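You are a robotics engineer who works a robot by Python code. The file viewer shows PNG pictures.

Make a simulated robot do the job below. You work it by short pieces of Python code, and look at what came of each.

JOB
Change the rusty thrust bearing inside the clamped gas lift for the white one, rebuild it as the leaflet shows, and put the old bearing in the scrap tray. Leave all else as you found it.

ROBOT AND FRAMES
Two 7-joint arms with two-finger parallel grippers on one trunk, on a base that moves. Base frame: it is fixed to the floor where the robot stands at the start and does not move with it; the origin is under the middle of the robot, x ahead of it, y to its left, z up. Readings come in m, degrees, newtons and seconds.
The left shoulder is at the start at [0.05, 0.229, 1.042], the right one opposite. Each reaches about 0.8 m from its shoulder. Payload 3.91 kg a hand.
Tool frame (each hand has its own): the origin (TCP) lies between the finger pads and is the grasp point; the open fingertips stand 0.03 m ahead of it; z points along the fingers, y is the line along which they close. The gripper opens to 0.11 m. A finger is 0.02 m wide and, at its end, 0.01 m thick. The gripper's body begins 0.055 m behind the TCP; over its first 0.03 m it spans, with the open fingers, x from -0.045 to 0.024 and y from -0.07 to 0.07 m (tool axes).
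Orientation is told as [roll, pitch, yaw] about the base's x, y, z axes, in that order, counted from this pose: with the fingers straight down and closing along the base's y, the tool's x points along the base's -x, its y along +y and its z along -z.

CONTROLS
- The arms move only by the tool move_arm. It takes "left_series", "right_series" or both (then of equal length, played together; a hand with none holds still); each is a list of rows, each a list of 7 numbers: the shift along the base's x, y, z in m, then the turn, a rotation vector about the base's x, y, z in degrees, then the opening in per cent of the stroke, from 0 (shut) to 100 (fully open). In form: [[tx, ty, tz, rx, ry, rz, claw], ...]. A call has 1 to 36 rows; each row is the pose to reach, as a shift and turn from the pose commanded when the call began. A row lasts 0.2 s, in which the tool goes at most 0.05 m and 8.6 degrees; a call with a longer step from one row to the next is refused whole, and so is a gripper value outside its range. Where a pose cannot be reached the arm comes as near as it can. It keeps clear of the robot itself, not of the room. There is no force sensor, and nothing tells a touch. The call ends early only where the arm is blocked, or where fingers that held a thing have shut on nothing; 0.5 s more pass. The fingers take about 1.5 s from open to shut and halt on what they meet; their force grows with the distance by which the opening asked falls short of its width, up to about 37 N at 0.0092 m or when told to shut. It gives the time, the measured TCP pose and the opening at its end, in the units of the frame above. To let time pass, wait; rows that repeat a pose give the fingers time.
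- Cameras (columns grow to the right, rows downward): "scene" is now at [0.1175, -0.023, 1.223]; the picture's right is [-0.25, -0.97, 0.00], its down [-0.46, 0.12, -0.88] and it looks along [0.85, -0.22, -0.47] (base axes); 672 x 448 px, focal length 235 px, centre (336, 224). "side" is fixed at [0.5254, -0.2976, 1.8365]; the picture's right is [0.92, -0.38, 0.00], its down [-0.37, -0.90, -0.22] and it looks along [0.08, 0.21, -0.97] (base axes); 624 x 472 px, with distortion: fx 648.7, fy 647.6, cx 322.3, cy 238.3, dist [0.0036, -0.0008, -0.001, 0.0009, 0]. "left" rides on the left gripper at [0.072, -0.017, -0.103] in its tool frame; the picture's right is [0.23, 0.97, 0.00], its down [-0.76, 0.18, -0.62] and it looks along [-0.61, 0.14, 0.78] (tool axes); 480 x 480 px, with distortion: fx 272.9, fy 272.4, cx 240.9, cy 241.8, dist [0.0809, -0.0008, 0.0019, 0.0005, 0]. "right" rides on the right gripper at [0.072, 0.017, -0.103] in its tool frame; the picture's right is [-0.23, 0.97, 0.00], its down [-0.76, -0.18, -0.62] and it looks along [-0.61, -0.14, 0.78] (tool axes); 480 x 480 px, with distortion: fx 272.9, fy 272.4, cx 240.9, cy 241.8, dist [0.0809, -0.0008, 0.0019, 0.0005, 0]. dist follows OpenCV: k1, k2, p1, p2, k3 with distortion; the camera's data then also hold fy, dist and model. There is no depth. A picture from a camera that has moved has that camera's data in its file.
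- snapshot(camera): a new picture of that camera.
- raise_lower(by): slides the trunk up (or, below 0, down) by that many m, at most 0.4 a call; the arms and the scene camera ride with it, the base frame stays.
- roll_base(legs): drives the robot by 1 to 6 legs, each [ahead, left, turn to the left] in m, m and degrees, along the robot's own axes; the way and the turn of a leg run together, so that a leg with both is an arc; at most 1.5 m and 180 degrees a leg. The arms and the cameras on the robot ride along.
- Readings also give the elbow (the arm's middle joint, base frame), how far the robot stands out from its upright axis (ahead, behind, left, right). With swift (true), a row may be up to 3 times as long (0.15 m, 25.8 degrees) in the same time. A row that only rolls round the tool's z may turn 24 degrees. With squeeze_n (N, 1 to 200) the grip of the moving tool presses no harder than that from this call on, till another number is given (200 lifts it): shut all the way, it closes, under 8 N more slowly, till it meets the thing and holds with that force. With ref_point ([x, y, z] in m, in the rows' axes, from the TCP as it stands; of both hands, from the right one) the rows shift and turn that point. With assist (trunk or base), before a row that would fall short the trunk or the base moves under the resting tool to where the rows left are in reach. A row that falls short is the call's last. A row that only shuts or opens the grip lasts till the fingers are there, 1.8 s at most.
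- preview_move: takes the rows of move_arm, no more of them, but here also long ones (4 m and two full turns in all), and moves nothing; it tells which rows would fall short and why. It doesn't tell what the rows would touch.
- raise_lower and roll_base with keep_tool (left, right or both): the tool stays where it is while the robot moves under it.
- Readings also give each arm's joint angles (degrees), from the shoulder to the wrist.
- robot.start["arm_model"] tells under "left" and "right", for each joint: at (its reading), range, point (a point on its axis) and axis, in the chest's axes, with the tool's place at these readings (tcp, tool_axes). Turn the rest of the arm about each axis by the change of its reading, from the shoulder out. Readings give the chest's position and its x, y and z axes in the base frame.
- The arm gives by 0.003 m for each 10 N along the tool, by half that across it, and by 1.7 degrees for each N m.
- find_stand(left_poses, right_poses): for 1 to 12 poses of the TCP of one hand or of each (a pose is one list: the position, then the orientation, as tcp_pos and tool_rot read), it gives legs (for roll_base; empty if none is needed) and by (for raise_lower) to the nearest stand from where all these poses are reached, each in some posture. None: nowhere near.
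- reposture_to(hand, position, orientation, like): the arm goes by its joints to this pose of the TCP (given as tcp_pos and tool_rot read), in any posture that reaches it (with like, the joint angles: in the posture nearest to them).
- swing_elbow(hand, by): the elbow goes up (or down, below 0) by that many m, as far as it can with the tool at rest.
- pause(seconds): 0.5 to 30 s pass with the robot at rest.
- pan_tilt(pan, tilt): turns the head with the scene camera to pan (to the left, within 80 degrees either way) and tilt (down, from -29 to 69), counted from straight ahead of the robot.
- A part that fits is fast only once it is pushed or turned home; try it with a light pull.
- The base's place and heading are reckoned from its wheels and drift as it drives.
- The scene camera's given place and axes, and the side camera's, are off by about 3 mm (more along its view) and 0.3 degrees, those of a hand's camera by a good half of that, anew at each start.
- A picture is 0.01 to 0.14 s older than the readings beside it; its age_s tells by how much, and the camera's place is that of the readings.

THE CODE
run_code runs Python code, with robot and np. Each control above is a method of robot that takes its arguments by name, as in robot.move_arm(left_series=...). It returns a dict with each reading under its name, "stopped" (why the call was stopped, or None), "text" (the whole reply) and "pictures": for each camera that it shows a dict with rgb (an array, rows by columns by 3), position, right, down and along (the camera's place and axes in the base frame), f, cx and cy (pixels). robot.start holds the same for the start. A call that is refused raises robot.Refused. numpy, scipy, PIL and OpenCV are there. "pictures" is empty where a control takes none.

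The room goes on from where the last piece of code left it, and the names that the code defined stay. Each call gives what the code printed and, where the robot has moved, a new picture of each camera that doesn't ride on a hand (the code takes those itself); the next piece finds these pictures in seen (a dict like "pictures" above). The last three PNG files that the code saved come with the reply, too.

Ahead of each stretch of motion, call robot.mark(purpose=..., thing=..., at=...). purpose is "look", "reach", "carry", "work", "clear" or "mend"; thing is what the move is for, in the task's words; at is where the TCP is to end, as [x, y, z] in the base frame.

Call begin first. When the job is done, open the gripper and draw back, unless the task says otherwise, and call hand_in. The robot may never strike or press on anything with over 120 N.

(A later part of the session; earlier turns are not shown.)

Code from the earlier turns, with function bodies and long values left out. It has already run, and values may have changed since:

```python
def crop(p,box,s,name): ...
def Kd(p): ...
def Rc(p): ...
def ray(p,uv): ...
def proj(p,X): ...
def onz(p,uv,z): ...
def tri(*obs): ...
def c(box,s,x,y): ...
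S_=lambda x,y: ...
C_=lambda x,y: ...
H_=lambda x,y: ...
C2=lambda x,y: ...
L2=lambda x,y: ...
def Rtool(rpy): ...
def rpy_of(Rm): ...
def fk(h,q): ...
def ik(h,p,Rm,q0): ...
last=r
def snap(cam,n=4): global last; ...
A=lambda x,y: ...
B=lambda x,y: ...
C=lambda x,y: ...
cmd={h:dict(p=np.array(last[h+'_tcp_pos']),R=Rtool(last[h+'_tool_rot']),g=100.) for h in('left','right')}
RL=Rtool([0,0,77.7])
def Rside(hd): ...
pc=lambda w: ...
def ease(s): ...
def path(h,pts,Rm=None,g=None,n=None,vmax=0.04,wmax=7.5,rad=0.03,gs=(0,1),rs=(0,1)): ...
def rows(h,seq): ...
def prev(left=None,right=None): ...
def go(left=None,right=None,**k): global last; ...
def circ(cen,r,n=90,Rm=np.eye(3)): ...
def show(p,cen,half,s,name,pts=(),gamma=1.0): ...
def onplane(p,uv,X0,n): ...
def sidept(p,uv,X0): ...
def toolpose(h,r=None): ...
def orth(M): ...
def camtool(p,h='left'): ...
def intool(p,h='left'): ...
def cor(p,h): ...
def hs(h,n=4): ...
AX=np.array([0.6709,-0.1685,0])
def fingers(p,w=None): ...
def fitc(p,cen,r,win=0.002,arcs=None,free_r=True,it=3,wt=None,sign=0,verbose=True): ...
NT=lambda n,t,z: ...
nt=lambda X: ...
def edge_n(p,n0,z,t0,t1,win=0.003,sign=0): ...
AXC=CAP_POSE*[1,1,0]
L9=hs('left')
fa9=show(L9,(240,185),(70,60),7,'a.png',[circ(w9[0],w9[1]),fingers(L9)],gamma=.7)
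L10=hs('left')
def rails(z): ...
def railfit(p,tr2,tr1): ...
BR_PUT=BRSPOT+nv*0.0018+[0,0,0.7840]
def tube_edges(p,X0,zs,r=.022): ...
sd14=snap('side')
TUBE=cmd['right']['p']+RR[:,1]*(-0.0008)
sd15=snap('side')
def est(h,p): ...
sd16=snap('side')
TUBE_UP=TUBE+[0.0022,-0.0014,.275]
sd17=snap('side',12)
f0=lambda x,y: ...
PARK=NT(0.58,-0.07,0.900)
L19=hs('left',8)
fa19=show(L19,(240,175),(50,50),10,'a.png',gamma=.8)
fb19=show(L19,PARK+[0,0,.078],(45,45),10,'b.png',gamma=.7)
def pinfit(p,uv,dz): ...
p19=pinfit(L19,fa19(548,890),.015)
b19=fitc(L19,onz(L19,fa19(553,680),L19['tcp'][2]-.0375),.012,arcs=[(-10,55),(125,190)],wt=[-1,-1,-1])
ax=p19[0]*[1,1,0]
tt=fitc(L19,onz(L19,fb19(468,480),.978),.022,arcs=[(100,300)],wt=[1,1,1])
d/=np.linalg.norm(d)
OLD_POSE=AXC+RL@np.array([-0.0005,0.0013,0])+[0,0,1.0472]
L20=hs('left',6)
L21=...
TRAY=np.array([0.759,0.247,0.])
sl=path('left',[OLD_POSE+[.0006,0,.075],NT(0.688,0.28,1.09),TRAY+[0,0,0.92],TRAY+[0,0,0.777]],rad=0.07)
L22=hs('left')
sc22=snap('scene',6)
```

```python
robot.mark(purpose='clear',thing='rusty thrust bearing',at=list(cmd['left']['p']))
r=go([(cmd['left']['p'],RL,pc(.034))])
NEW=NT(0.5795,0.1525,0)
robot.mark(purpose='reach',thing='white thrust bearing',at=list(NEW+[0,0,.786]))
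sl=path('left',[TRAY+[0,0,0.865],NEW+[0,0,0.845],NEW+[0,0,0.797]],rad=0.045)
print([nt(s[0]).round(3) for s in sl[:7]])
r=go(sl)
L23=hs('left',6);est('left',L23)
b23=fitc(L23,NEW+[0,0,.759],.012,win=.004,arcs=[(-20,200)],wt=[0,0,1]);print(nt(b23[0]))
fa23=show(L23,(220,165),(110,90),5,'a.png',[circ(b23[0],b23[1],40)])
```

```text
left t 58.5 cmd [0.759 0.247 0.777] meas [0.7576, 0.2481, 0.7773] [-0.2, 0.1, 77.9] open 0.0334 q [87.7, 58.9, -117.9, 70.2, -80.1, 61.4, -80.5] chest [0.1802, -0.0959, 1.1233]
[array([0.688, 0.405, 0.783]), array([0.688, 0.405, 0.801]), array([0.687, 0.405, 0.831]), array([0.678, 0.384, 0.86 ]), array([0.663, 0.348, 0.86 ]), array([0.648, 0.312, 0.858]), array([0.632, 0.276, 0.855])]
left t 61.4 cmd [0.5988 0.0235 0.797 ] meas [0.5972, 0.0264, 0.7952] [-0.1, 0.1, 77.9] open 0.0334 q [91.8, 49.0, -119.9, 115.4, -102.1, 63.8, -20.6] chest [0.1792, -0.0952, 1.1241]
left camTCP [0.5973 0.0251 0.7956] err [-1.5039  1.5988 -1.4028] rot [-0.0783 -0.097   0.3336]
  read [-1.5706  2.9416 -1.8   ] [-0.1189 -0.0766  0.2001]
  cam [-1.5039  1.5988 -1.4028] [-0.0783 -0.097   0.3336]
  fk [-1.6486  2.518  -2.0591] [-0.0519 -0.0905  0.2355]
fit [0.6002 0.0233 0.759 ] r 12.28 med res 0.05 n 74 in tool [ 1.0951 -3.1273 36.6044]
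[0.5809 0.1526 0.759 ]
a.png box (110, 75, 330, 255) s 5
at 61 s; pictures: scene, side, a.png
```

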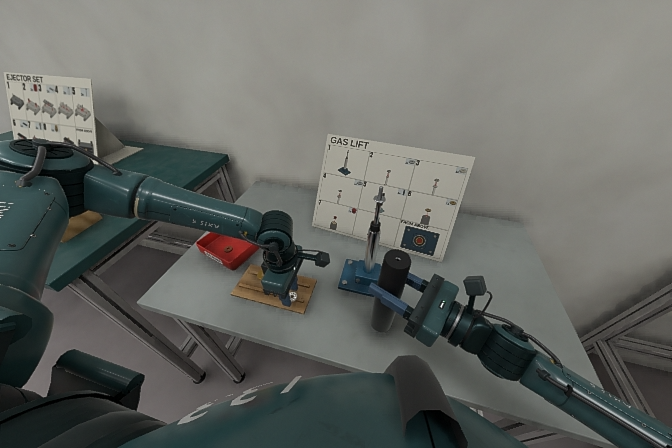

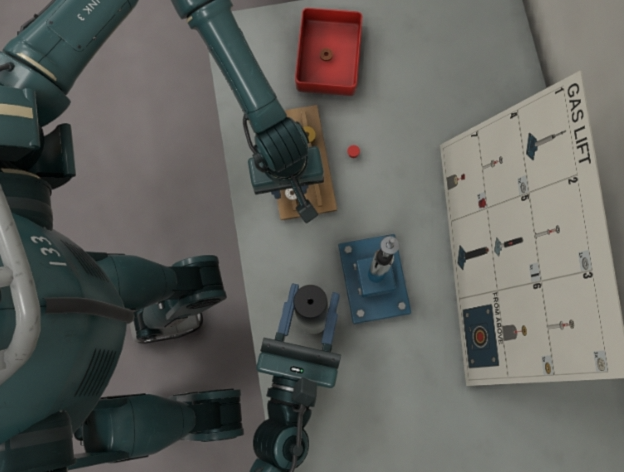

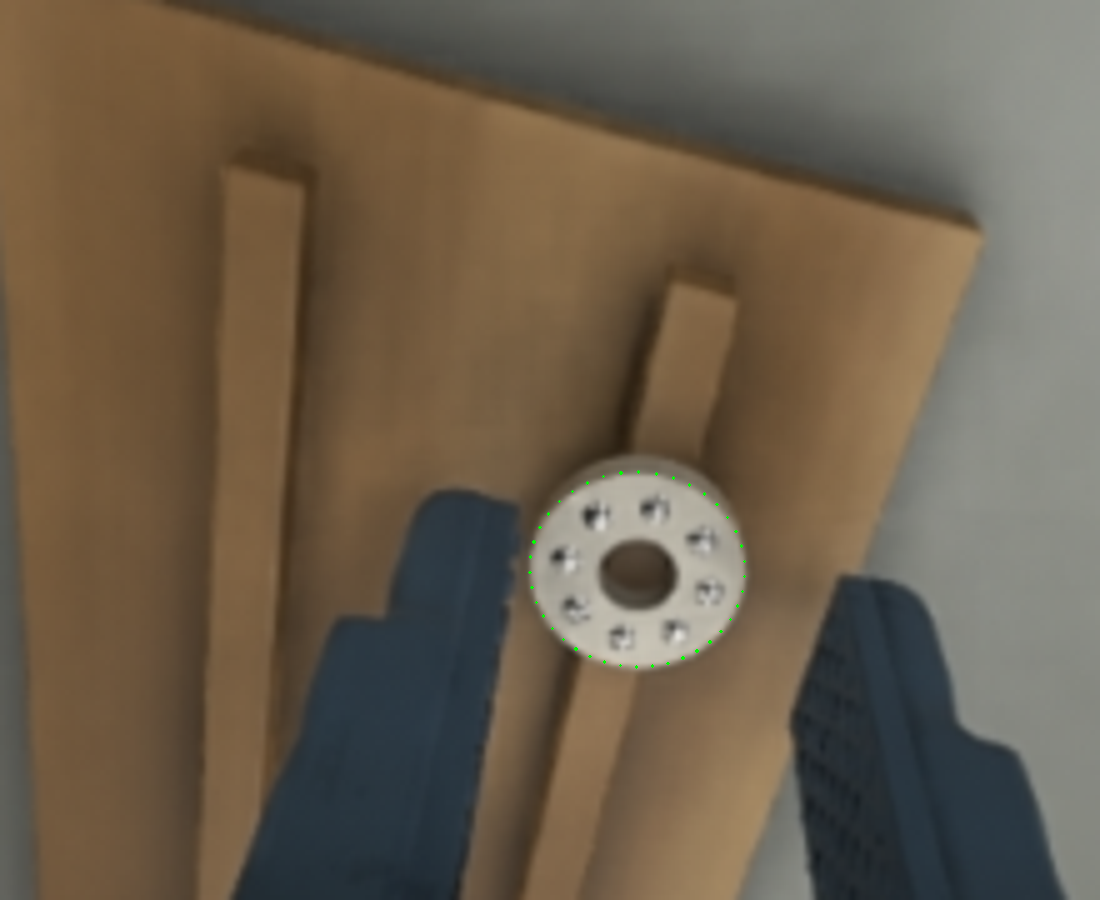

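```python
for z in(.753,.755):
    Q=np.array([nt(onz(L23,fa23(*q),z)) for q in[(222,168),(305,185),(671,281),(738,297)]]);print(z,Q[:,:2].ravel(),Q[:2,0].mean()-Q[2:,0].mean())
    e=[edge_n(L23,.652,z-.006,.13,.18),edge_n(L23,.552,z-.006,.12,.145)];f=lambda e,t:e[0]+np.radians(e[1])*(t-.22);print(' width',f(e[0],.14)-f(e[1],.14))
railfit(L23,(.17,.23),(.185,.23))
for dz in(.0355,.0366,.0375): fitc(L23,onz(L23,fa23(638,571),L23['tcp'][2]-dz),.012,win=.001,wt=[0,0,1])
fitc(L23,onz(L23,fa23(638,574),L23['tcp'][2]-.0366),.0044,win=.001,wt=[0,0,-1])
fitc(L22,L22['tcp']-[0,0,.0275],.012,win=.0015,arcs=[(40,140)],wt=[-1,0,0])
fitc(L21,L21['tcp']-[0,0,.0275],.012,win=.0015,arcs=[(40,150)],wt=[-1,-1,-1],free_r=False)
fitc(L21,L21['tcp']-[0,0,.0222],.0028,win=.0015,wt=[1,1,1]);
```

```text
0.753 [0.6294 0.123  0.6216 0.1225 0.5845 0.1224 0.5773 0.1223] 0.04458915302044775
 width 0.09940080000000007
0.755 [0.629  0.1224 0.6212 0.1219 0.5846 0.1218 0.5776 0.1217] 0.043982925148330576
 width 0.09808067692307687
rail top z 0.7515950155763242 below TCP 44.0 dn rail2 48.3 rail1 2.7 res [0.6068 0.1043]
fit [0.6002 0.0228 0.7601] r 12.14 med res 0.05 n 120 in tool [ 1.5798 -3.2314 35.5079]
fit [0.6002 0.0234 0.759 ] r 12.24 med res 0.05 n 120 in tool [ 1.0156 -3.1178 36.6071]
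fit [0.6002 0.0238 0.7581] r 12.32 med res 0.05 n 120 in tool [ 0.5514 -3.0245 37.5065]
fit [0.6002 0.0234 0.759 ] r 4.49 med res 0.03 n 120 in tool [ 1.0167 -3.1117 36.6071]
fit [0.7592 0.2474 0.7508] r 11.76 med res 0.05 n 31 in tool [ 0.0136 -0.2133 27.501 ]
fit [ 0.6712 -0.1691  1.0358] r 12.00 med res 0.06 n 34 in tool [ 0.6748 -0.3803 27.5045]
fit [ 0.6718 -0.1683  1.0411] r 2.80 med res 0.05 n 120 in tool [-0.2322 -0.8391 22.2064]
at 61 s; pictures: none, as the robot has not moved
```

```python
NEW_POSE=cmd['left']['p']+RL@np.array([0.0007,-0.0028,0.0105])
r=go(path('left',[NEW_POSE+[0,0,.005],NEW_POSE],g=pc(.030),n=4,rad=.003,gs=(.5,1))+[(NEW_POSE,RL,0.)],squeeze_n=20)
L24=hs('left',6);est('left',L24)
b24=fitc(L24,L24['tcp']-[0,0,.0265],.012,win=.003,arcs=[(20,160),(200,340)],wt=[0,0,1])
h24=fitc(L24,b24[0],.0045,win=.001,wt=[0,0,-1])
fa24=show(L24,(220,165),(110,90),5,'a.png',[circ(b24[0],b24[1],40)])
for z in(.752,.755):
    e=[edge_n(L24,.652,z-.006,.13,.18),edge_n(L24,.552,z-.006,.12,.145)];f=lambda e,t:e[0]+np.radians(e[1])*(t-.22);print(L24['tcp'][2]-z,' width',f(e[0],.14)-f(e[1],.14))
```

```text
left t 63.0 cmd [0.6014 0.0222 0.7865] meas [0.6003, 0.022, 0.7857] [-0.1, 0.2, 77.9] open 0.0233 q [90.4, 47.9, -119.9, 113.6, -102.7, 62.7, -20.9] chest [0.1791, -0.0952, 1.1241]
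left camTCP [0.6002 0.0223 0.7848] err [-1.1935  0.1358 -1.7071] rot [-0.16   -0.0632  0.1335]
  read [-1.0572 -0.178  -0.8   ] [-0.2166 -0.0555  0.2002]
  cam [-1.1935  0.1358 -1.7071] [-0.16   -0.0632  0.1335]
  fk [-0.4408  0.6749 -1.1838] [-0.237  -0.1501  0.1383]
fit [0.6003 0.0233 0.7583] r 12.21 med res 0.07 n 90 in tool [-1.0888  0.1428 26.4972]
fit [0.6003 0.0233 0.7583] r 4.47 med res 0.05 n 120 in tool [-1.0471  0.1253 26.4973]
a.png box (110, 75, 330, 255) s 5
0.032792937777647246  width 0.09949729230769222
0.029792937777647244  width 0.09739372307692318
at 63 s; pictures: scene, side, a.png
```

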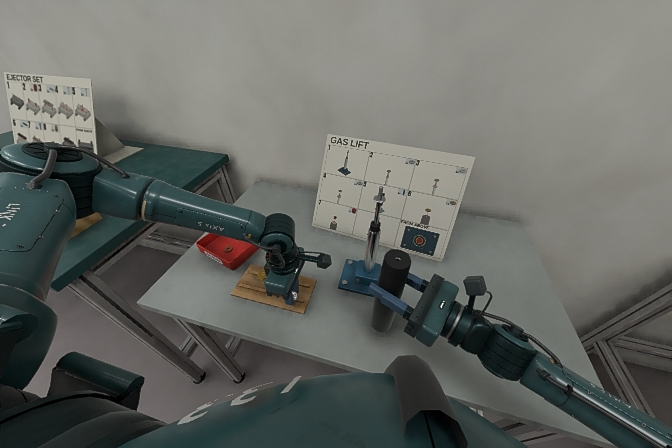

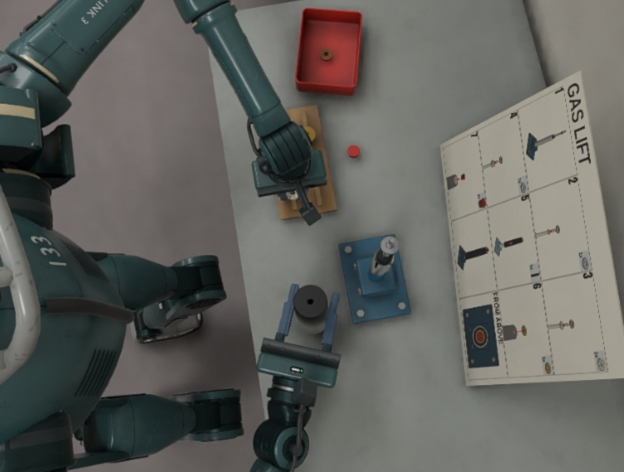

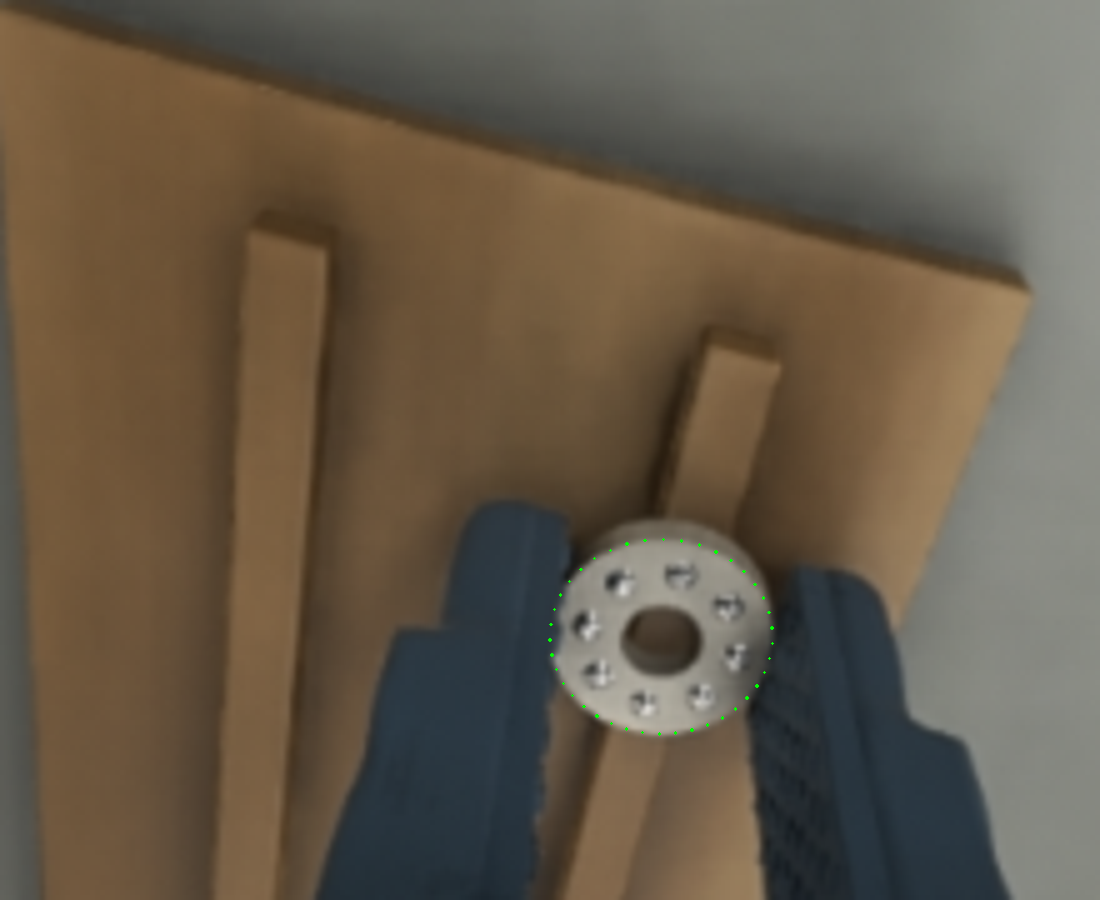

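```python
PINC=AXC+[-0.0006,0.0003,0]
tg=PINC-RL@np.array([-0.00105,0.00013,0])
robot.mark(purpose='carry',thing='white thrust bearing',at=list(tg+[0,0,1.048]))
sl=path('left',[NT(0.59,0.15,0.98),NT(0.64,0.07,1.115),tg+[0,0,1.115],tg+[0,0,1.0775]],rad=0.07)
print([nt(s[0]).round(3) for s in sl[-7:]])
r=go(sl)
L25=hs('left',8);est('left',L25);sc25=snap('scene',6)
b25=fitc(L25,L25['tcp']-[0,0,.0265],.012,win=.002,arcs=[(20,160)],wt=[0,0,1])
fa25=show(L25,(240,175),(50,55),10,'a.png',gamma=.8)
show(sc25,AX+[0,0,1.03],(25,25),16,'b.png',gamma=.8)
show(L25,PARK+[0,0,.078],(25,25),12,'c.png',gamma=.7)
```

```text
[array([0.63 , 0.086, 1.083]), array([0.646, 0.059, 1.106]), array([0.666, 0.026, 1.115]), array([ 0.683, -0.004,  1.112]), array([ 0.692, -0.02 ,  1.097]), array([ 0.692, -0.02 ,  1.082]), array([ 0.692, -0.02 ,  1.078])]
left t 66.6 cmd [ 0.6713 -0.1694  1.0775] meas [0.6693, -0.1703, 1.0794] [-0.1, 0.2, 77.9] open 0.0231 q [115.1, 13.9, -100.4, 75.7, -65.5, 92.1, -29.5] chest [0.1788, -0.0946, 1.1228]
left camTCP [ 0.6686 -0.17    1.0805] err [-2.6999 -0.6045  2.9587] rot [-0.1091 -0.0402  0.151 ]
  read [-1.9994 -0.9098  1.9   ] [-0.2166 -0.0555  0.2002]
  cam [-2.6999 -0.6045  2.9587] [-0.1091 -0.0402  0.151 ]
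  fk [-3.0659  0.1989  1.9358] [-0.1967 -0.0561  0.2011]
fit [ 0.6686 -0.1687  1.054 ] r 12.00 med res 0.11 n 43 in tool [-1.3448  0.2774 26.4974]
a.png box (190, 120, 290, 230) s 10
b.png box (356, 164, 406, 214) s 16
c.png box (388, 91, 438, 141) s 12
at 67 s; pictures: scene, side, a.png, b.png, c.png
```

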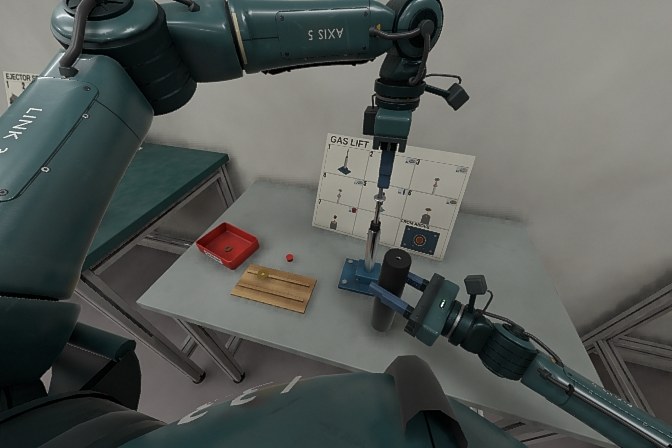

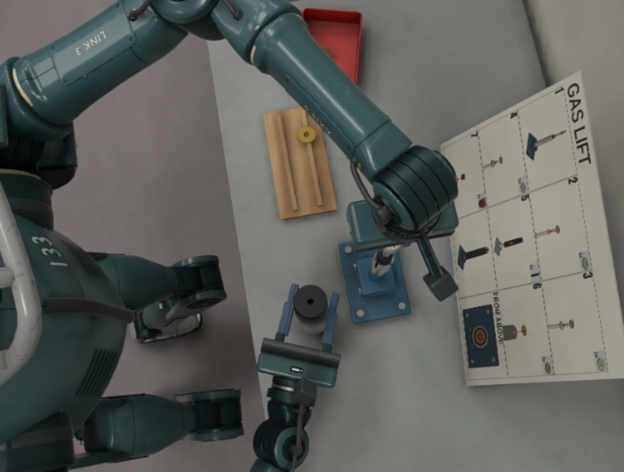

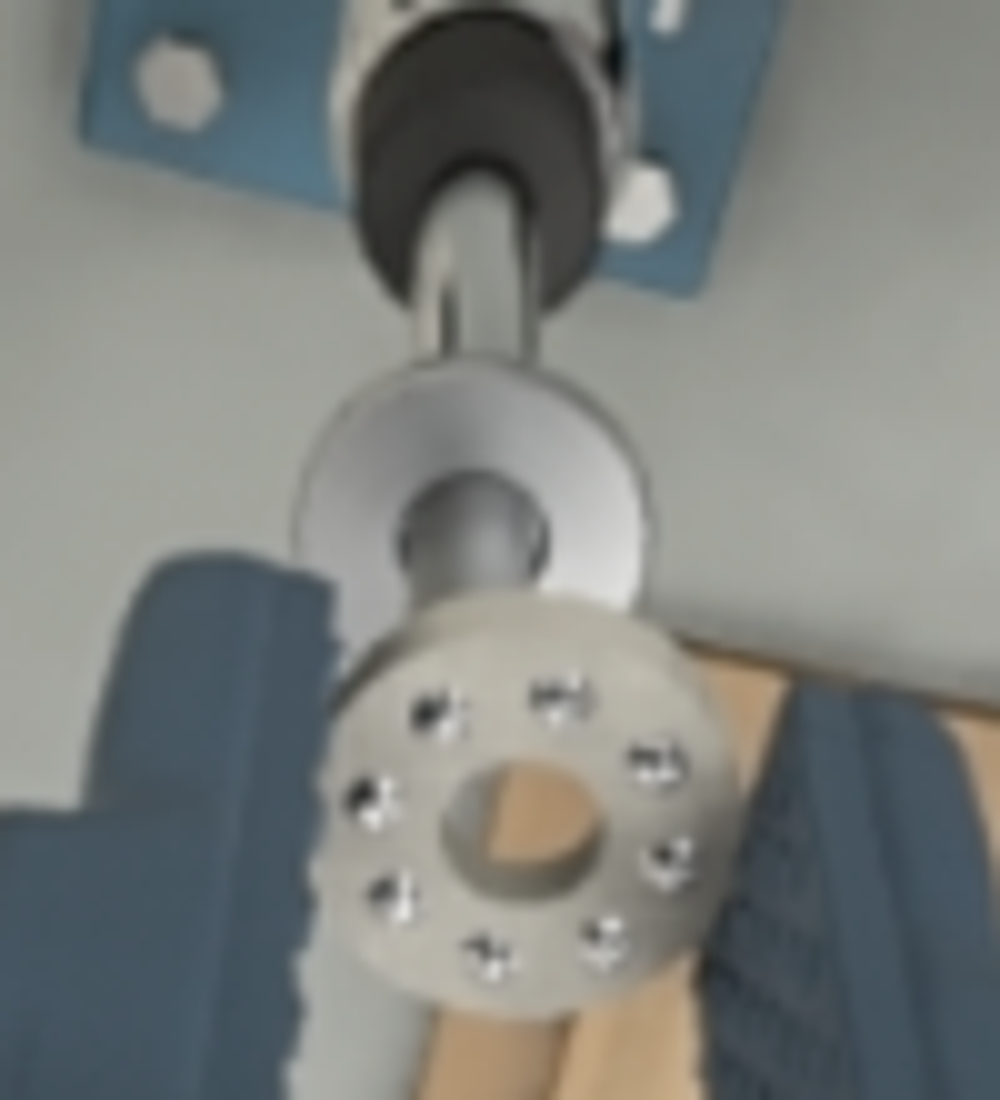

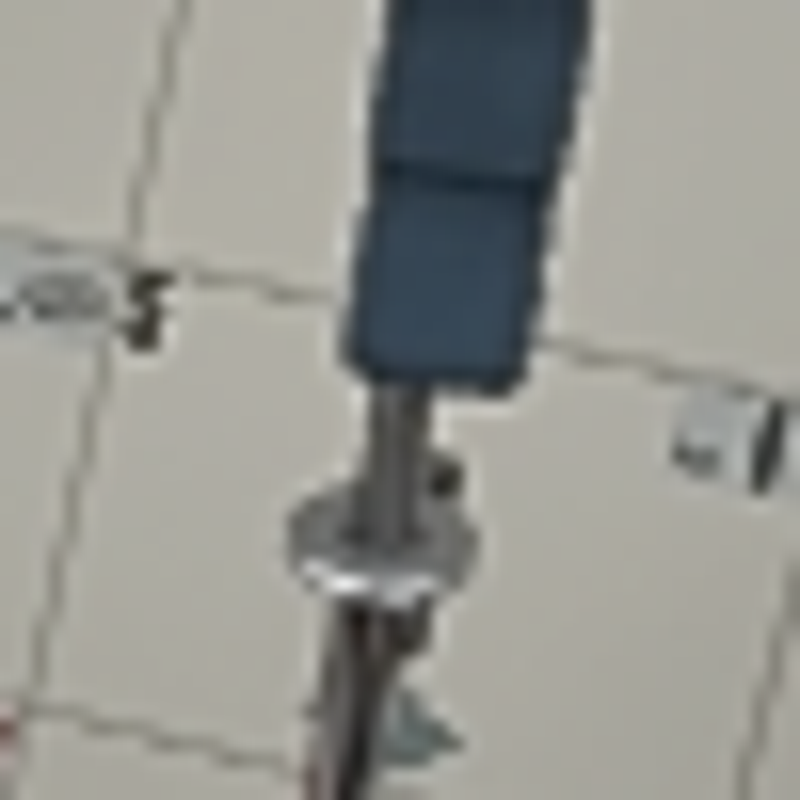

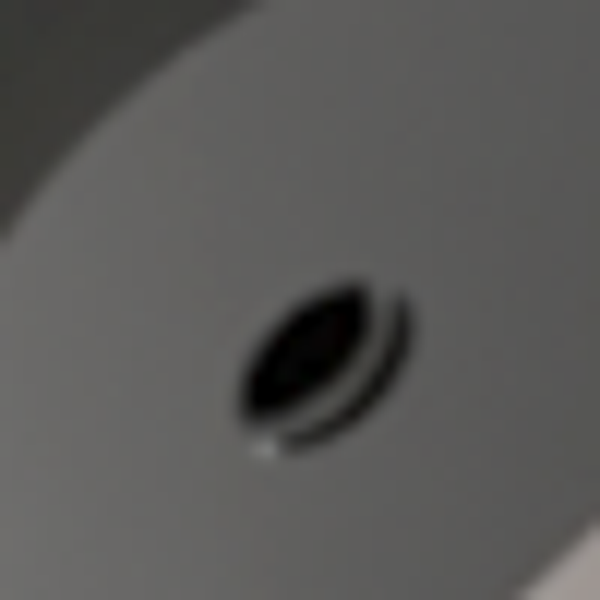

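```python
for dz in(.0645,.0655,.0665):
    fitc(L25,onz(L25,fa25(475,543),L25['tcp'][2]-dz),.0047,win=.001,arcs=[(160,380)],wt=[-1,-1,-1])
h25=fitc(L25,onz(L25,fa25(524,830),L25['tcp'][2]-.0265),.0045,win=.001,wt=[0,0,-1])
# bumper outline as a second reference
for p_,zt,lab in((L19,1.0561,'L19 pin(-.48,1.26)'),(L20,1.0472,'L20 pin(.5,-.97)'),(L21,1.0632,'L21 pin(-.23,-.84)'),(L25,1.0798,'L25')):
    q=fitc(p_,AXC+[0,0,p_['tcp'][2]-(zt-.948)],.011,win=.004,arcs=[(-10,40),(140,190)],wt=[-1,-1,-1],verbose=False)
    q2=fitc(p_,AXC+[0,0,p_['tcp'][2]-(zt-.930)],.011,win=.004,arcs=[(190,350)],wt=[-1,-1,-1],verbose=False)
    print(lab,[ (p_['R'].T@((a[0]-p_['tcp'])*[1,1,0]-[0,0,zt-1.041])*1000).round(2) for a in(q,q2)],q[1],q2[1])
```

```text
fit [ 0.6718 -0.1686  1.016 ] r 5.08 med res 0.05 n 74 in tool [-2.1591 -2.8135 64.4995]
fit [ 0.6719 -0.1681  1.015 ] r 5.11 med res 0.04 n 74 in tool [-2.605  -2.7256 65.4986]
fit [ 0.6719 -0.1677  1.014 ] r 5.14 med res 0.05 n 74 in tool [-3.0511 -2.6377 66.4978]
fit [ 0.6687 -0.169   1.054 ] r 4.53 med res 0.05 n 120 in tool [-1.053   0.1207 26.4981]
L19 pin(-.48,1.26) [array([-0.2 ,  1.15, 15.1 ]), array([ 0.01,  0.44, 15.1 ])] 0.01081051209277843 0.010774614507656979
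L20 pin(.5,-.97) [array([ 0.99, -1.14,  6.21]), array([ 1.04, -1.71,  6.21])] 0.010874950431840233 0.010662177122716512
L21 pin(-.23,-.84) [array([ 0.46, -1.01, 22.21]), array([ 0.15, -1.73, 22.21])] 0.01091365371250055 0.01087293231969748
L25 [array([-2.51, -2.94, 38.8 ]), array([-1.62, -3.62, 38.8 ])] 0.01088662079537358 0.010285276829681356
at 67 s; pictures: none, as the robot has not moved
```

```python
tg=cmd['left']['p']+RL@np.array([-0.0014,-0.0028,0.0048])
r=go(path('left',[tg],n=2))
L26=hs('left',8);est('left',L26)
def pin_est(p_,zt):
    q=fitc(p_,AXC+[0,0,p_['tcp'][2]-(zt-.948)],.011,win=.004,arcs=[(-10,40),(140,190)],wt=[-1,-1,-1],verbose=False)
    q2=fitc(p_,AXC+[0,0,p_['tcp'][2]-(zt-.930)],.011,win=.004,arcs=[(190,350)],wt=[-1,-1,-1],verbose=False)
    q3=fitc(p_,q[0]*[1,1,0]+[0,0,p_['tcp'][2]-(zt-1.0143)],.005,win=.0012,arcs=[(160,380)],wt=[-1,-1,-1],verbose=False)
    print([(p_['R'].T@((a[0]-p_['tcp'])*[1,1,0]-[0,0,zt-1.041])*1000-o).round(2) for a,o in((q,[.45,-.15,0]),(q2,[.47,-.8,0]),(q3,[0,0,0]))])
pin_est(L26,1.075)
fa26=show(L26,(240,175),(50,55),10,'a.png',gamma=.8)
```

```text
left t 67.4 cmd [ 0.6743 -0.1686  1.0727] meas [0.6725, -0.1695, 1.0725] [-0.1, 0.1, 77.9] open 0.0231 q [114.3, 14.0, -100.7, 75.3, -66.2, 91.6, -30.1] chest [0.1789, -0.0946, 1.1228]
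left camTCP [ 0.6734 -0.1693  1.0723] err [-0.9107 -0.7084 -0.3657] rot [-0.1268 -0.1442  0.2011]
  read [-1.8334 -0.8812 -0.2   ] [-0.1189 -0.0766  0.2001]
  cam [-0.9107 -0.7084 -0.3657] [-0.1268 -0.1442  0.2011]
  fk [-0.9818  0.5585  0.0468] [-0.2127 -0.1107  0.2034]
[array([-1.76,  1.74, 33.99]), array([-0.8 ,  1.59, 34.  ]), array([-1.28,  1.82, 33.99])]
a.png box (190, 120, 290, 230) s 10
at 67 s; pictures: scene, side, a.png
```

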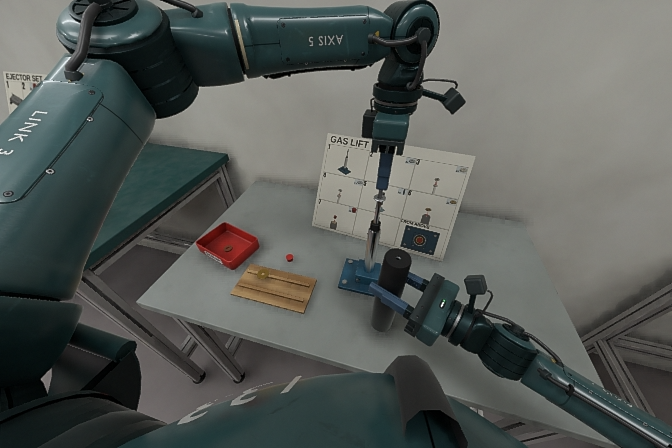

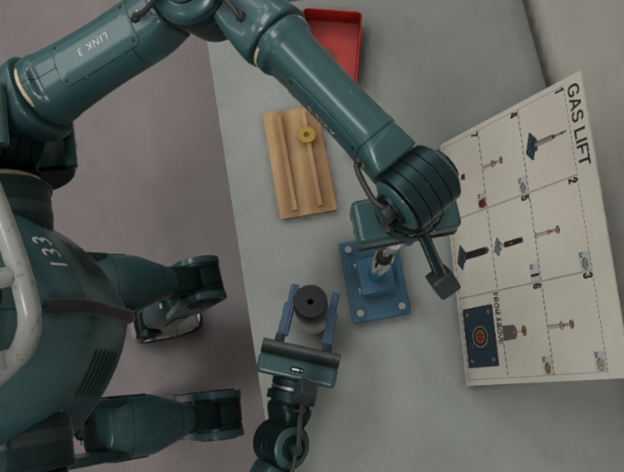

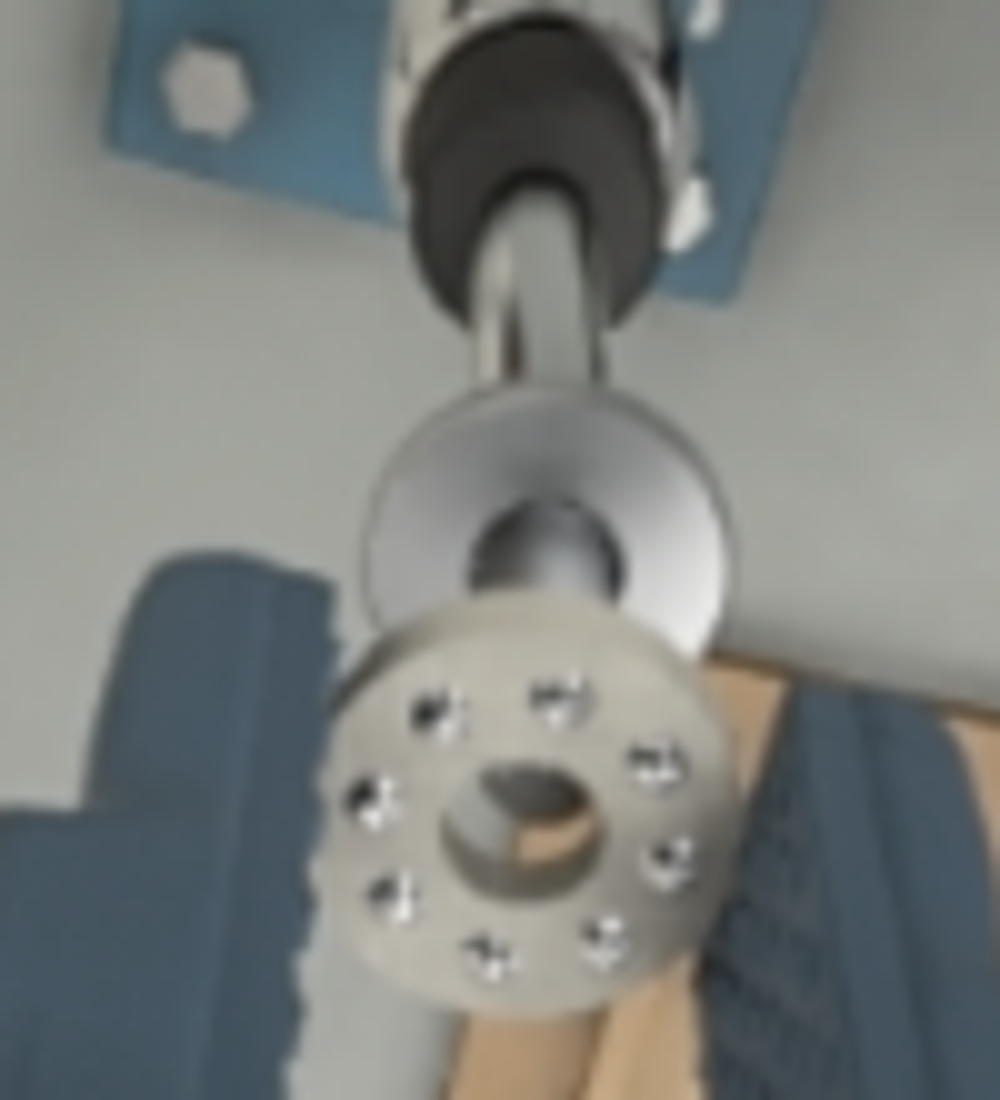

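```python
pin_est(L26,1.0725)
fitc(L26,onz(L26,fa26(540,775),L26['tcp'][2]-.0315),.00275,win=.001,arcs=[(30,150)],wt=[-1,-1,-1],free_r=False)
tg=cmd['left']['p']+RL@np.array([0.0006,0.0013,0])
r=go([(tg-[0,0,d],RL,0.) for d in(0.0002,.0012,.0035,.007,.010)])
L27=hs('left',8);est('left',L27)
h27=fitc(L27,L27['tcp']-[0,0,.0265],.012,win=.002,arcs=[(20,160)],wt=[0,0,1])
p27=fitc(L27,L27['tcp']+L27['R']@[-.001,0,.0217],.0028,win=.0015,wt=[1,1,1])
fa27=show(L27,(240,175),(50,55),10,'a.png',gamma=.8)
```

```text
[array([-0.96,  1.53, 31.5 ]), array([-0.09,  1.38, 31.5 ]), array([-0.14,  1.52, 31.5 ])]
fit [ 0.6725 -0.1685  1.0408] r 2.75 med res 0.03 n 38 in tool [-0.657   1.1869 31.4956]
left t 68.6 cmd [ 0.6729 -0.1689  1.0627] meas [0.6725, -0.1681, 1.0629] [-0.1, 0.1, 77.9] open 0.0231 q [113.5, 14.4, -101.1, 76.6, -66.8, 90.6, -29.5] chest [0.1788, -0.0946, 1.1228]
left camTCP [ 0.6724 -0.1682  1.0623] err [-0.5722  0.7302 -0.4154] rot [-0.1661 -0.0936  0.1766]
  read [-0.4354  0.8281  0.2   ] [-0.1189 -0.0766  0.2001]
  cam [-0.5722  0.7302 -0.4154] [-0.1661 -0.0936  0.1766]
  fk [-1.2184  1.5625 -0.3215] [-0.0986 -0.017   0.1475]
fit [ 0.6724 -0.1669  1.0358] r 11.92 med res 0.10 n 44 in tool [-1.3761  0.2935 26.4961]
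fit [ 0.6722 -0.1682  1.0406] r 2.69 med res 0.05 n 120 in tool [-0.0141  0.1588 21.7021]
a.png box (190, 120, 290, 230) s 10
at 69 s; pictures: scene, side, a.png
```

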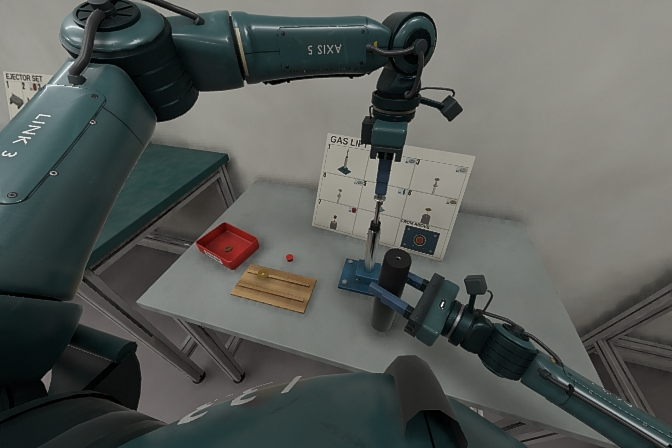

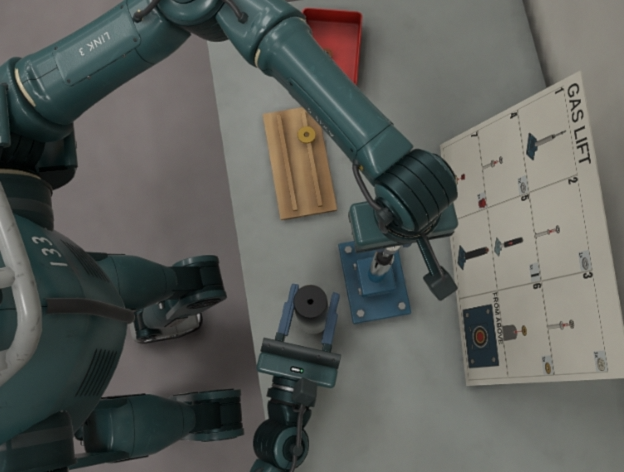

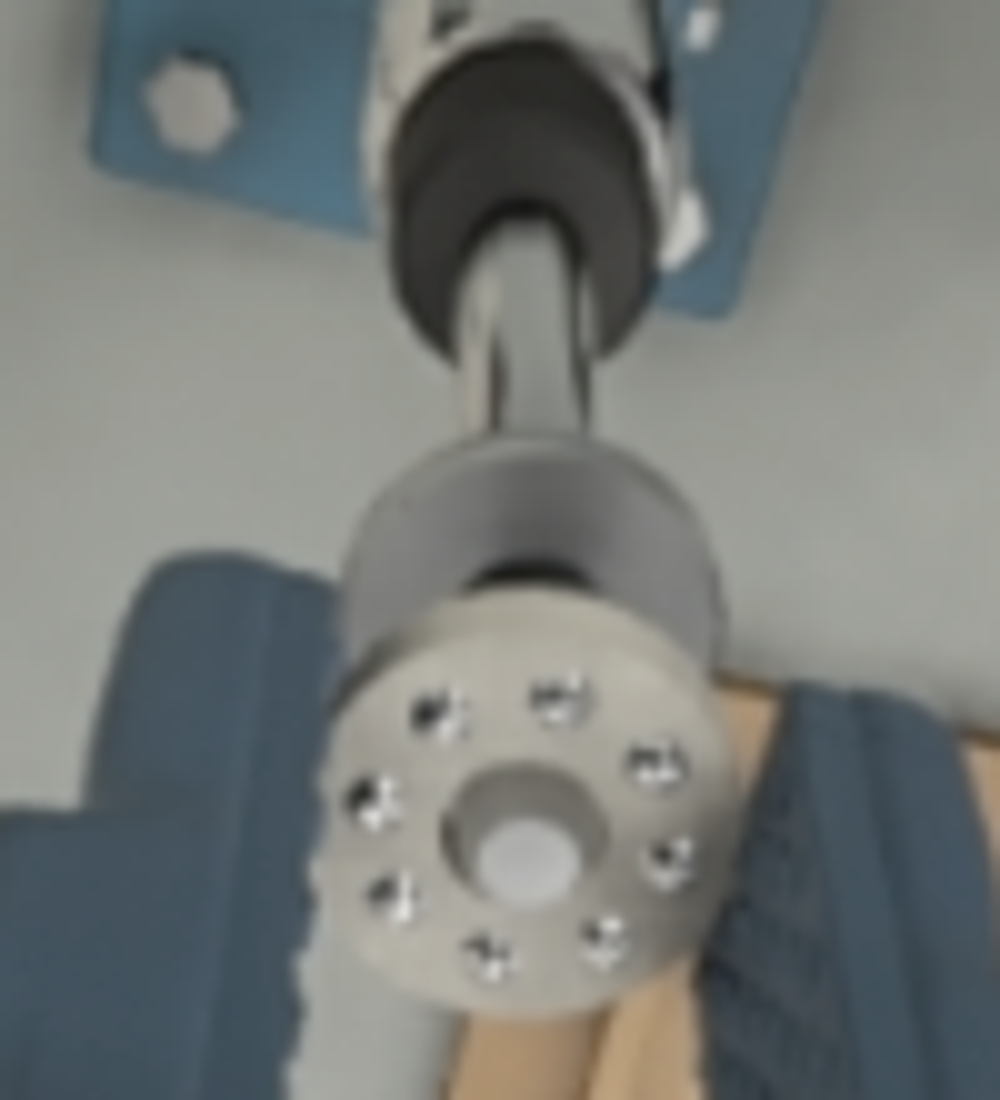

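```python
tg=cmd['left']['p']+RL@np.array([0.0005,0,0]);tg[2]=1.0467
r=go(path('left',[tg],n=4)+[(tg,RL,pc(.036))])
L28=hs('left',8);est('left',L28)
p28=fitc(L28,L28['tcp']+L28['R']@[-.001,0,.0057],.0028,win=.0015,wt=[1,1,1])
fa28=show(L28,(240,185),(50,55),10,'a.png',gamma=.8)
show(L28,PARK+[0,0,.078],(25,25),12,'c.png',gamma=.7)
```

```text
left t 69.9 cmd [ 0.6728 -0.1694  1.0467] meas [0.6728, -0.1704, 1.0474] [-0.1, -0.1, 77.9] open 0.0364 q [112.2, 14.4, -101.8, 77.4, -67.8, 89.2, -29.0] chest [0.1788, -0.0945, 1.1228]
left camTCP [ 0.6722 -0.1706  1.0464] err [-0.6045 -1.1731 -0.3236] rot [ 0.0602 -0.0732  0.1774]
  read [-0.0289 -0.9833  0.7   ] [ 0.0766 -0.1189  0.1999]
  cam [-0.6045 -1.1731 -0.3236] [ 0.0602 -0.0732  0.1774]
  fk [-0.7668  1.1204  0.4918] [0.0761 0.0055 0.1642]
fit [ 0.6719 -0.1697  1.0407] r 2.72 med res 0.04 n 120 in tool [-0.8076  0.547   5.6992]
a.png box (190, 130, 290, 240) s 10
c.png box (423, 106, 473, 156) s 12
at 70 s; pictures: scene, side, a.png, c.png
```

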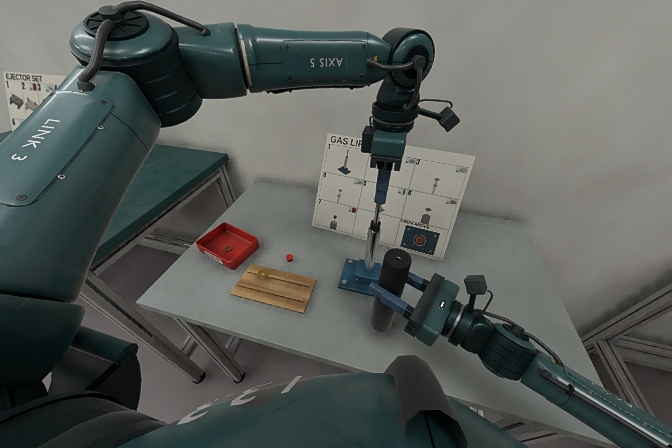

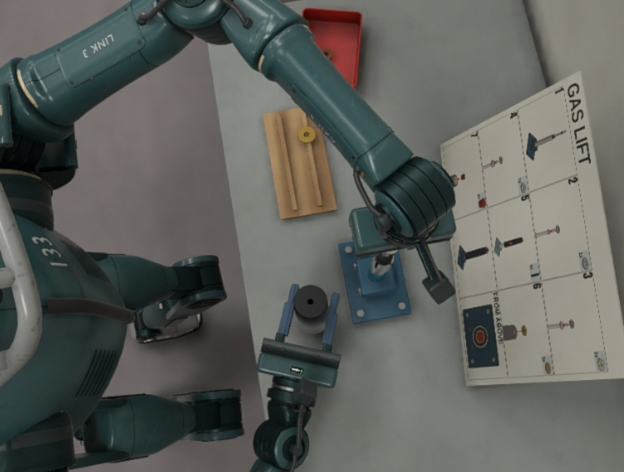

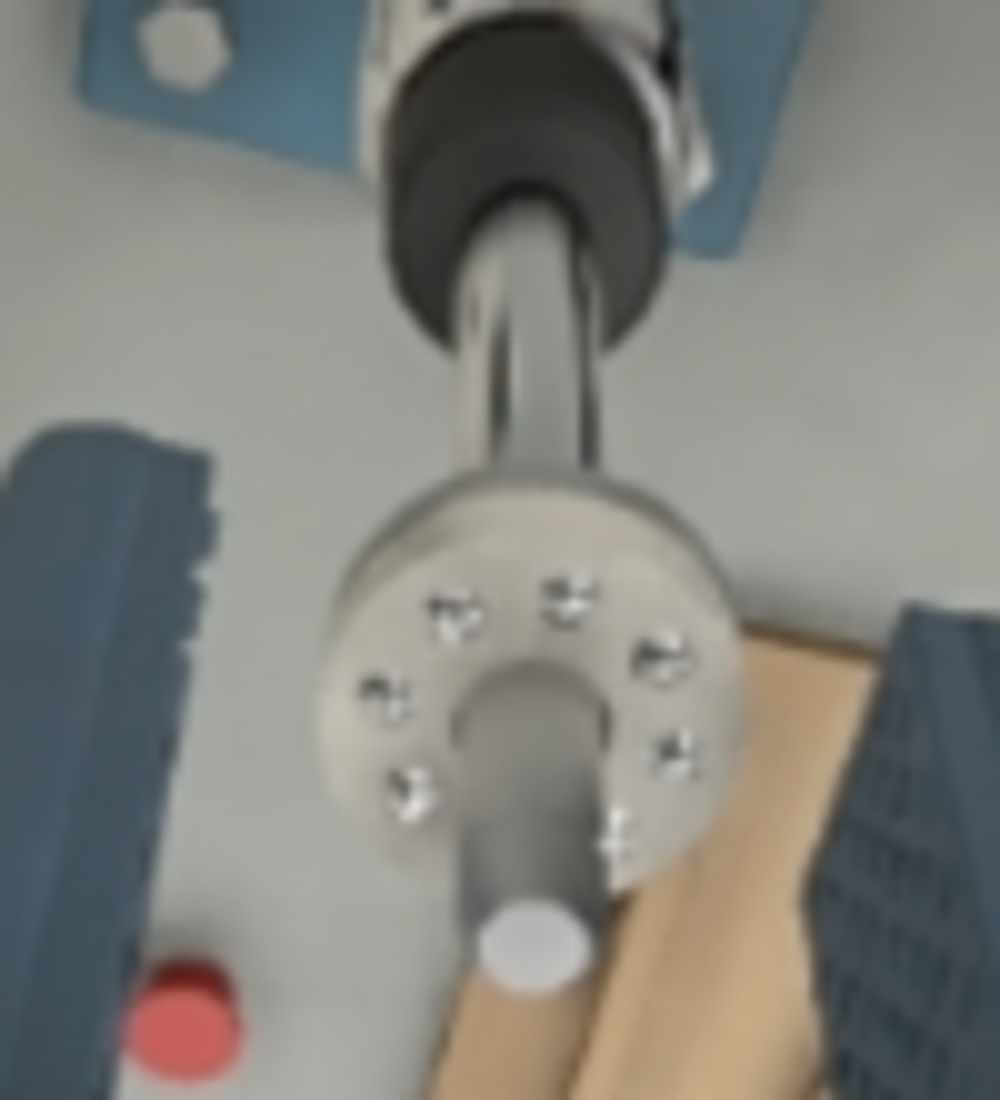

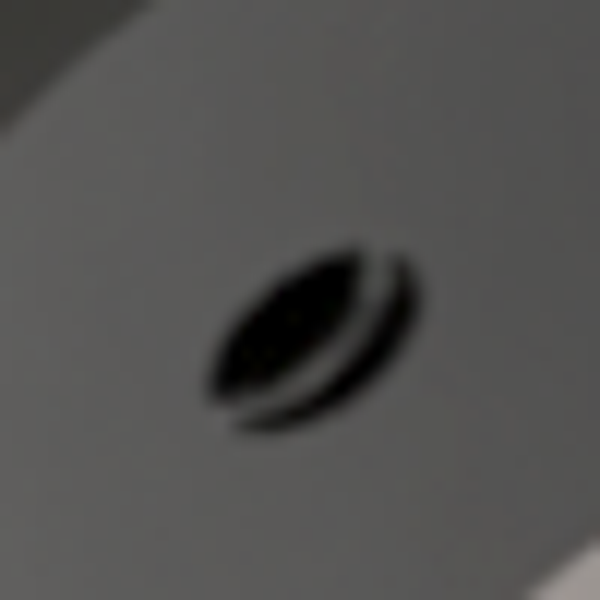

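```python
BR2=(BR_PUT+RL@np.array([-0.0027,0.0015,0]))*[1,1,0]
p0=cmd['left']['p']
sl=path('left',[p0+[0,0,.075],NT(0.65,0.2,1.10),BR2+[0,0,0.92],BR2+[0,0,0.795]],g=pc(.042),rad=0.06,n=22,gs=(.3,.7))
TUBE_OVER=TUBE_UP-[0,0,.018]
sr=path('right',[PARK*[1,1,0]+[0,0,1.23],TUBE_UP+[0,0,.005],TUBE_OVER],n=21,rad=0.05)
hold=lambda h,n,s=None:[s or (cmd[h]['p'],cmd[h]['R'],cmd[h]['g'])]*n
sr=hold('right',6)+sr; sl=sl+[sl[-1]]*(len(sr)-len(sl))
sl=path('left',[p0+[0,0,.075],NT(0.65,0.2,1.10),BR2+[0,0,0.92],BR2+[0,0,0.795]],g=pc(.042),rad=0.06,n=27,gs=(.3,.7))
for a,b in zip(sl,sr): print(nt(a[0]).round(3),nt(b[0]).round(3))
prev(sl,sr)
```

```text
[ 0.694 -0.02   1.049] [ 0.58 -0.07  0.9 ]
[ 0.694 -0.02   1.055] [ 0.58 -0.07  0.9 ]
[ 0.694 -0.02   1.066] [ 0.58 -0.07  0.9 ]
[ 0.694 -0.02   1.081] [ 0.58 -0.07  0.9 ]
[ 0.693 -0.016  1.099] [ 0.58 -0.07  0.9 ]
[0.689 0.001 1.113] [ 0.58 -0.07  0.9 ]
[0.684 0.028 1.117] [ 0.58  -0.07   0.903]
[0.679 0.056 1.114] [ 0.58  -0.07   0.911]
[0.673 0.084 1.111] [ 0.58  -0.07   0.925]
[0.667 0.112 1.109] [ 0.58  -0.07   0.944]
[0.662 0.14  1.106] [ 0.58  -0.07   0.968]
[0.656 0.168 1.1  ] [ 0.58  -0.07   0.997]
[0.65  0.192 1.086] [ 0.58  -0.07   1.025]
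[0.645 0.209 1.064] [ 0.58  -0.07   1.054]
[0.641 0.22  1.037] [ 0.58  -0.07   1.082]
[0.637 0.229 1.01 ] [ 0.58  -0.07   1.111]
[0.633 0.238 0.983] [ 0.58 -0.07  1.14]
[0.629 0.246 0.956] [ 0.58  -0.07   1.168]
[0.626 0.252 0.928] [ 0.582 -0.069  1.197]
[0.624 0.256 0.899] [ 0.595 -0.063  1.221]
[0.624 0.257 0.872] [ 0.619 -0.053  1.23 ]
[0.623 0.258 0.848] [ 0.645 -0.041  1.23 ]
[0.623 0.258 0.829] [ 0.668 -0.031  1.229]
[0.623 0.258 0.814] [ 0.685 -0.024  1.226]
[0.623 0.258 0.804] [ 0.694 -0.02   1.218]
[0.623 0.258 0.797] [ 0.694 -0.02   1.21 ]
[0.623 0.258 0.795] [ 0.694 -0.02   1.207]
every row is in reach
at 70 s; pictures: scene, side
```

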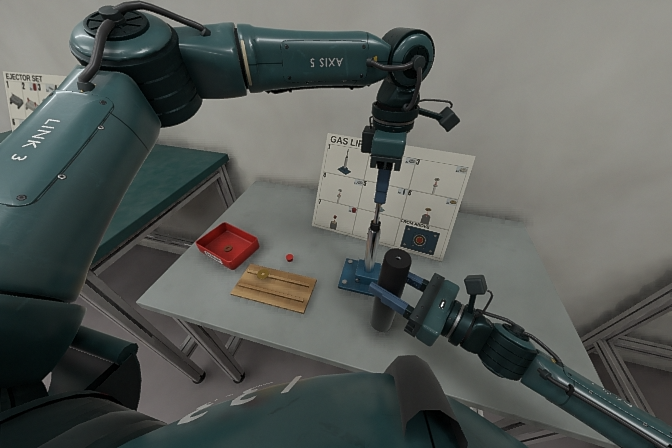

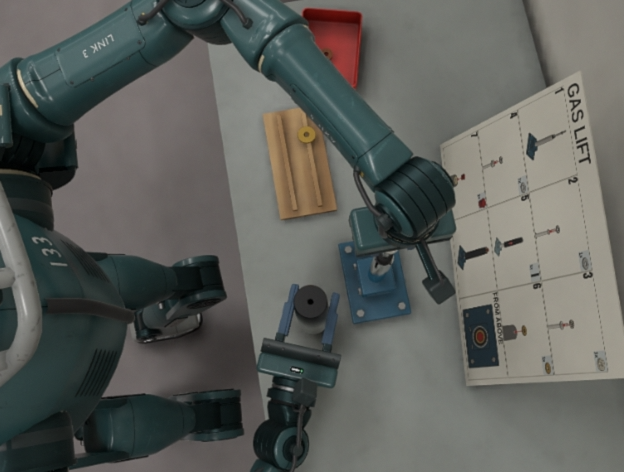

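```python
robot.mark(purpose='carry',thing='black outer tube with the upper steel washer inside',at=list(TUBE))
r=go(sl,sr)
import time; time.sleep(1.0)
R29=hs('right');sc29=snap('scene',8);sd29=snap('side',10);L29=hs('left')
est('right',R29)
tube_edges(R29,R29['tcp'],np.array([.99,.98,.97,.96])+.257,r=.025)
tube_edges(sc29,AX,[1.26,1.24,1.16,1.14,1.12,1.10,1.08,1.07],r=.024)
def tubetop(p,z):
    X=AX+[0.001,0.004,z];q=fitc(p,X,.0218,win=.004,arcs=[(190,380)],wt=[-1,-1,-1],verbose=False);return q[0],q[1]
for p_,z in((sd14,1.0265),(sd15,1.0265),(sd16,1.2115),(sd17,1.3025),(sd29,1.284)): print(tubetop(p_,z))
show(sc29,AX+[0,0,1.03],(40,45),10,'a.png',gamma=.8)
show(sd29,tubetop(sd29,1.284)[0],(14,14),25,'b.png',gamma=.5)
```

```text
left t 75.7 cmd [0.6645 0.1166 0.795 ] meas [0.6625, 0.1185, 0.7951] [-0.1, 0.1, 77.7] open 0.0424 q [92.8, 59.7, -119.6, 103.5, -95.4, 63.1, -44.8] chest [0.1789, -0.0945, 1.1233]
right t 75.7 cmd [ 0.6729 -0.1697  1.207 ] meas [0.6718, -0.1667, 1.208] [-146.9, 89.8, 87.8] open 0.0489 q [108.5, 39.1, -96.9, 107.6, 43.3, -0.5, -118.1] chest [0.1789, -0.0945, 1.1233]
right camTCP [ 0.6715 -0.1685  1.2095] err [-1.3414  1.2349  2.5149] rot [ 0.2713  0.0394 -0.25  ]
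left camTCP [0.663  0.1174 0.7959] err [-1.4955  0.7357  0.905 ] rot [-0.0715 -0.1816  0.1225]
  read [-1.074   2.9975  1.    ] [ 0.1999 -0.0072 -0.3   ]
  cam [-1.3414  1.2349  2.5149] [ 0.2713  0.0394 -0.25  ]
  fk [-1.7838  2.9534  1.4962] [ 0.1642  0.0535 -0.295 ]
1.2469999999999999 centre -0.50 width 48.60
1.237 centre -2.75 width 53.90
1.2269999999999999 centre -0.05 width 48.50
1.217 centre -0.70 width 53.20
lateral axis [ 0.8984 -0.4391  0.    ] dist 0.10398259622522889
1.26 centre -1.50 width 45.40
1.24 centre -1.60 width 47.40
1.16 centre -2.15 width 49.90
1.14 centre -2.20 width 48.80
1.12 centre -2.55 width 50.30
1.1 centre -3.00 width 49.20
1.08 centre -2.80 width 49.00
1.07 centre -2.45 width 48.30
lateral axis [-0.1821 -0.9833  0.    ] dist 0.38605472410009445
(array([ 0.6738, -0.1648,  1.0265]), np.float64(0.02237572602574519))
(array([ 0.6736, -0.1642,  1.0265]), np.float64(0.02216008931692011))
(array([ 0.671 , -0.1626,  1.2115]), np.float64(0.022298335813015362))
(array([ 0.6729, -0.163 ,  1.3025]), np.float64(0.022335983498423393))
(array([ 0.6733, -0.1634,  1.284 ]), np.float64(0.022383373858306806))
a.png box (341, 145, 421, 235) s 10
b.png box (404, 165, 432, 193) s 25
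at 76 s; pictures: scene, side, a.png, b.png
```

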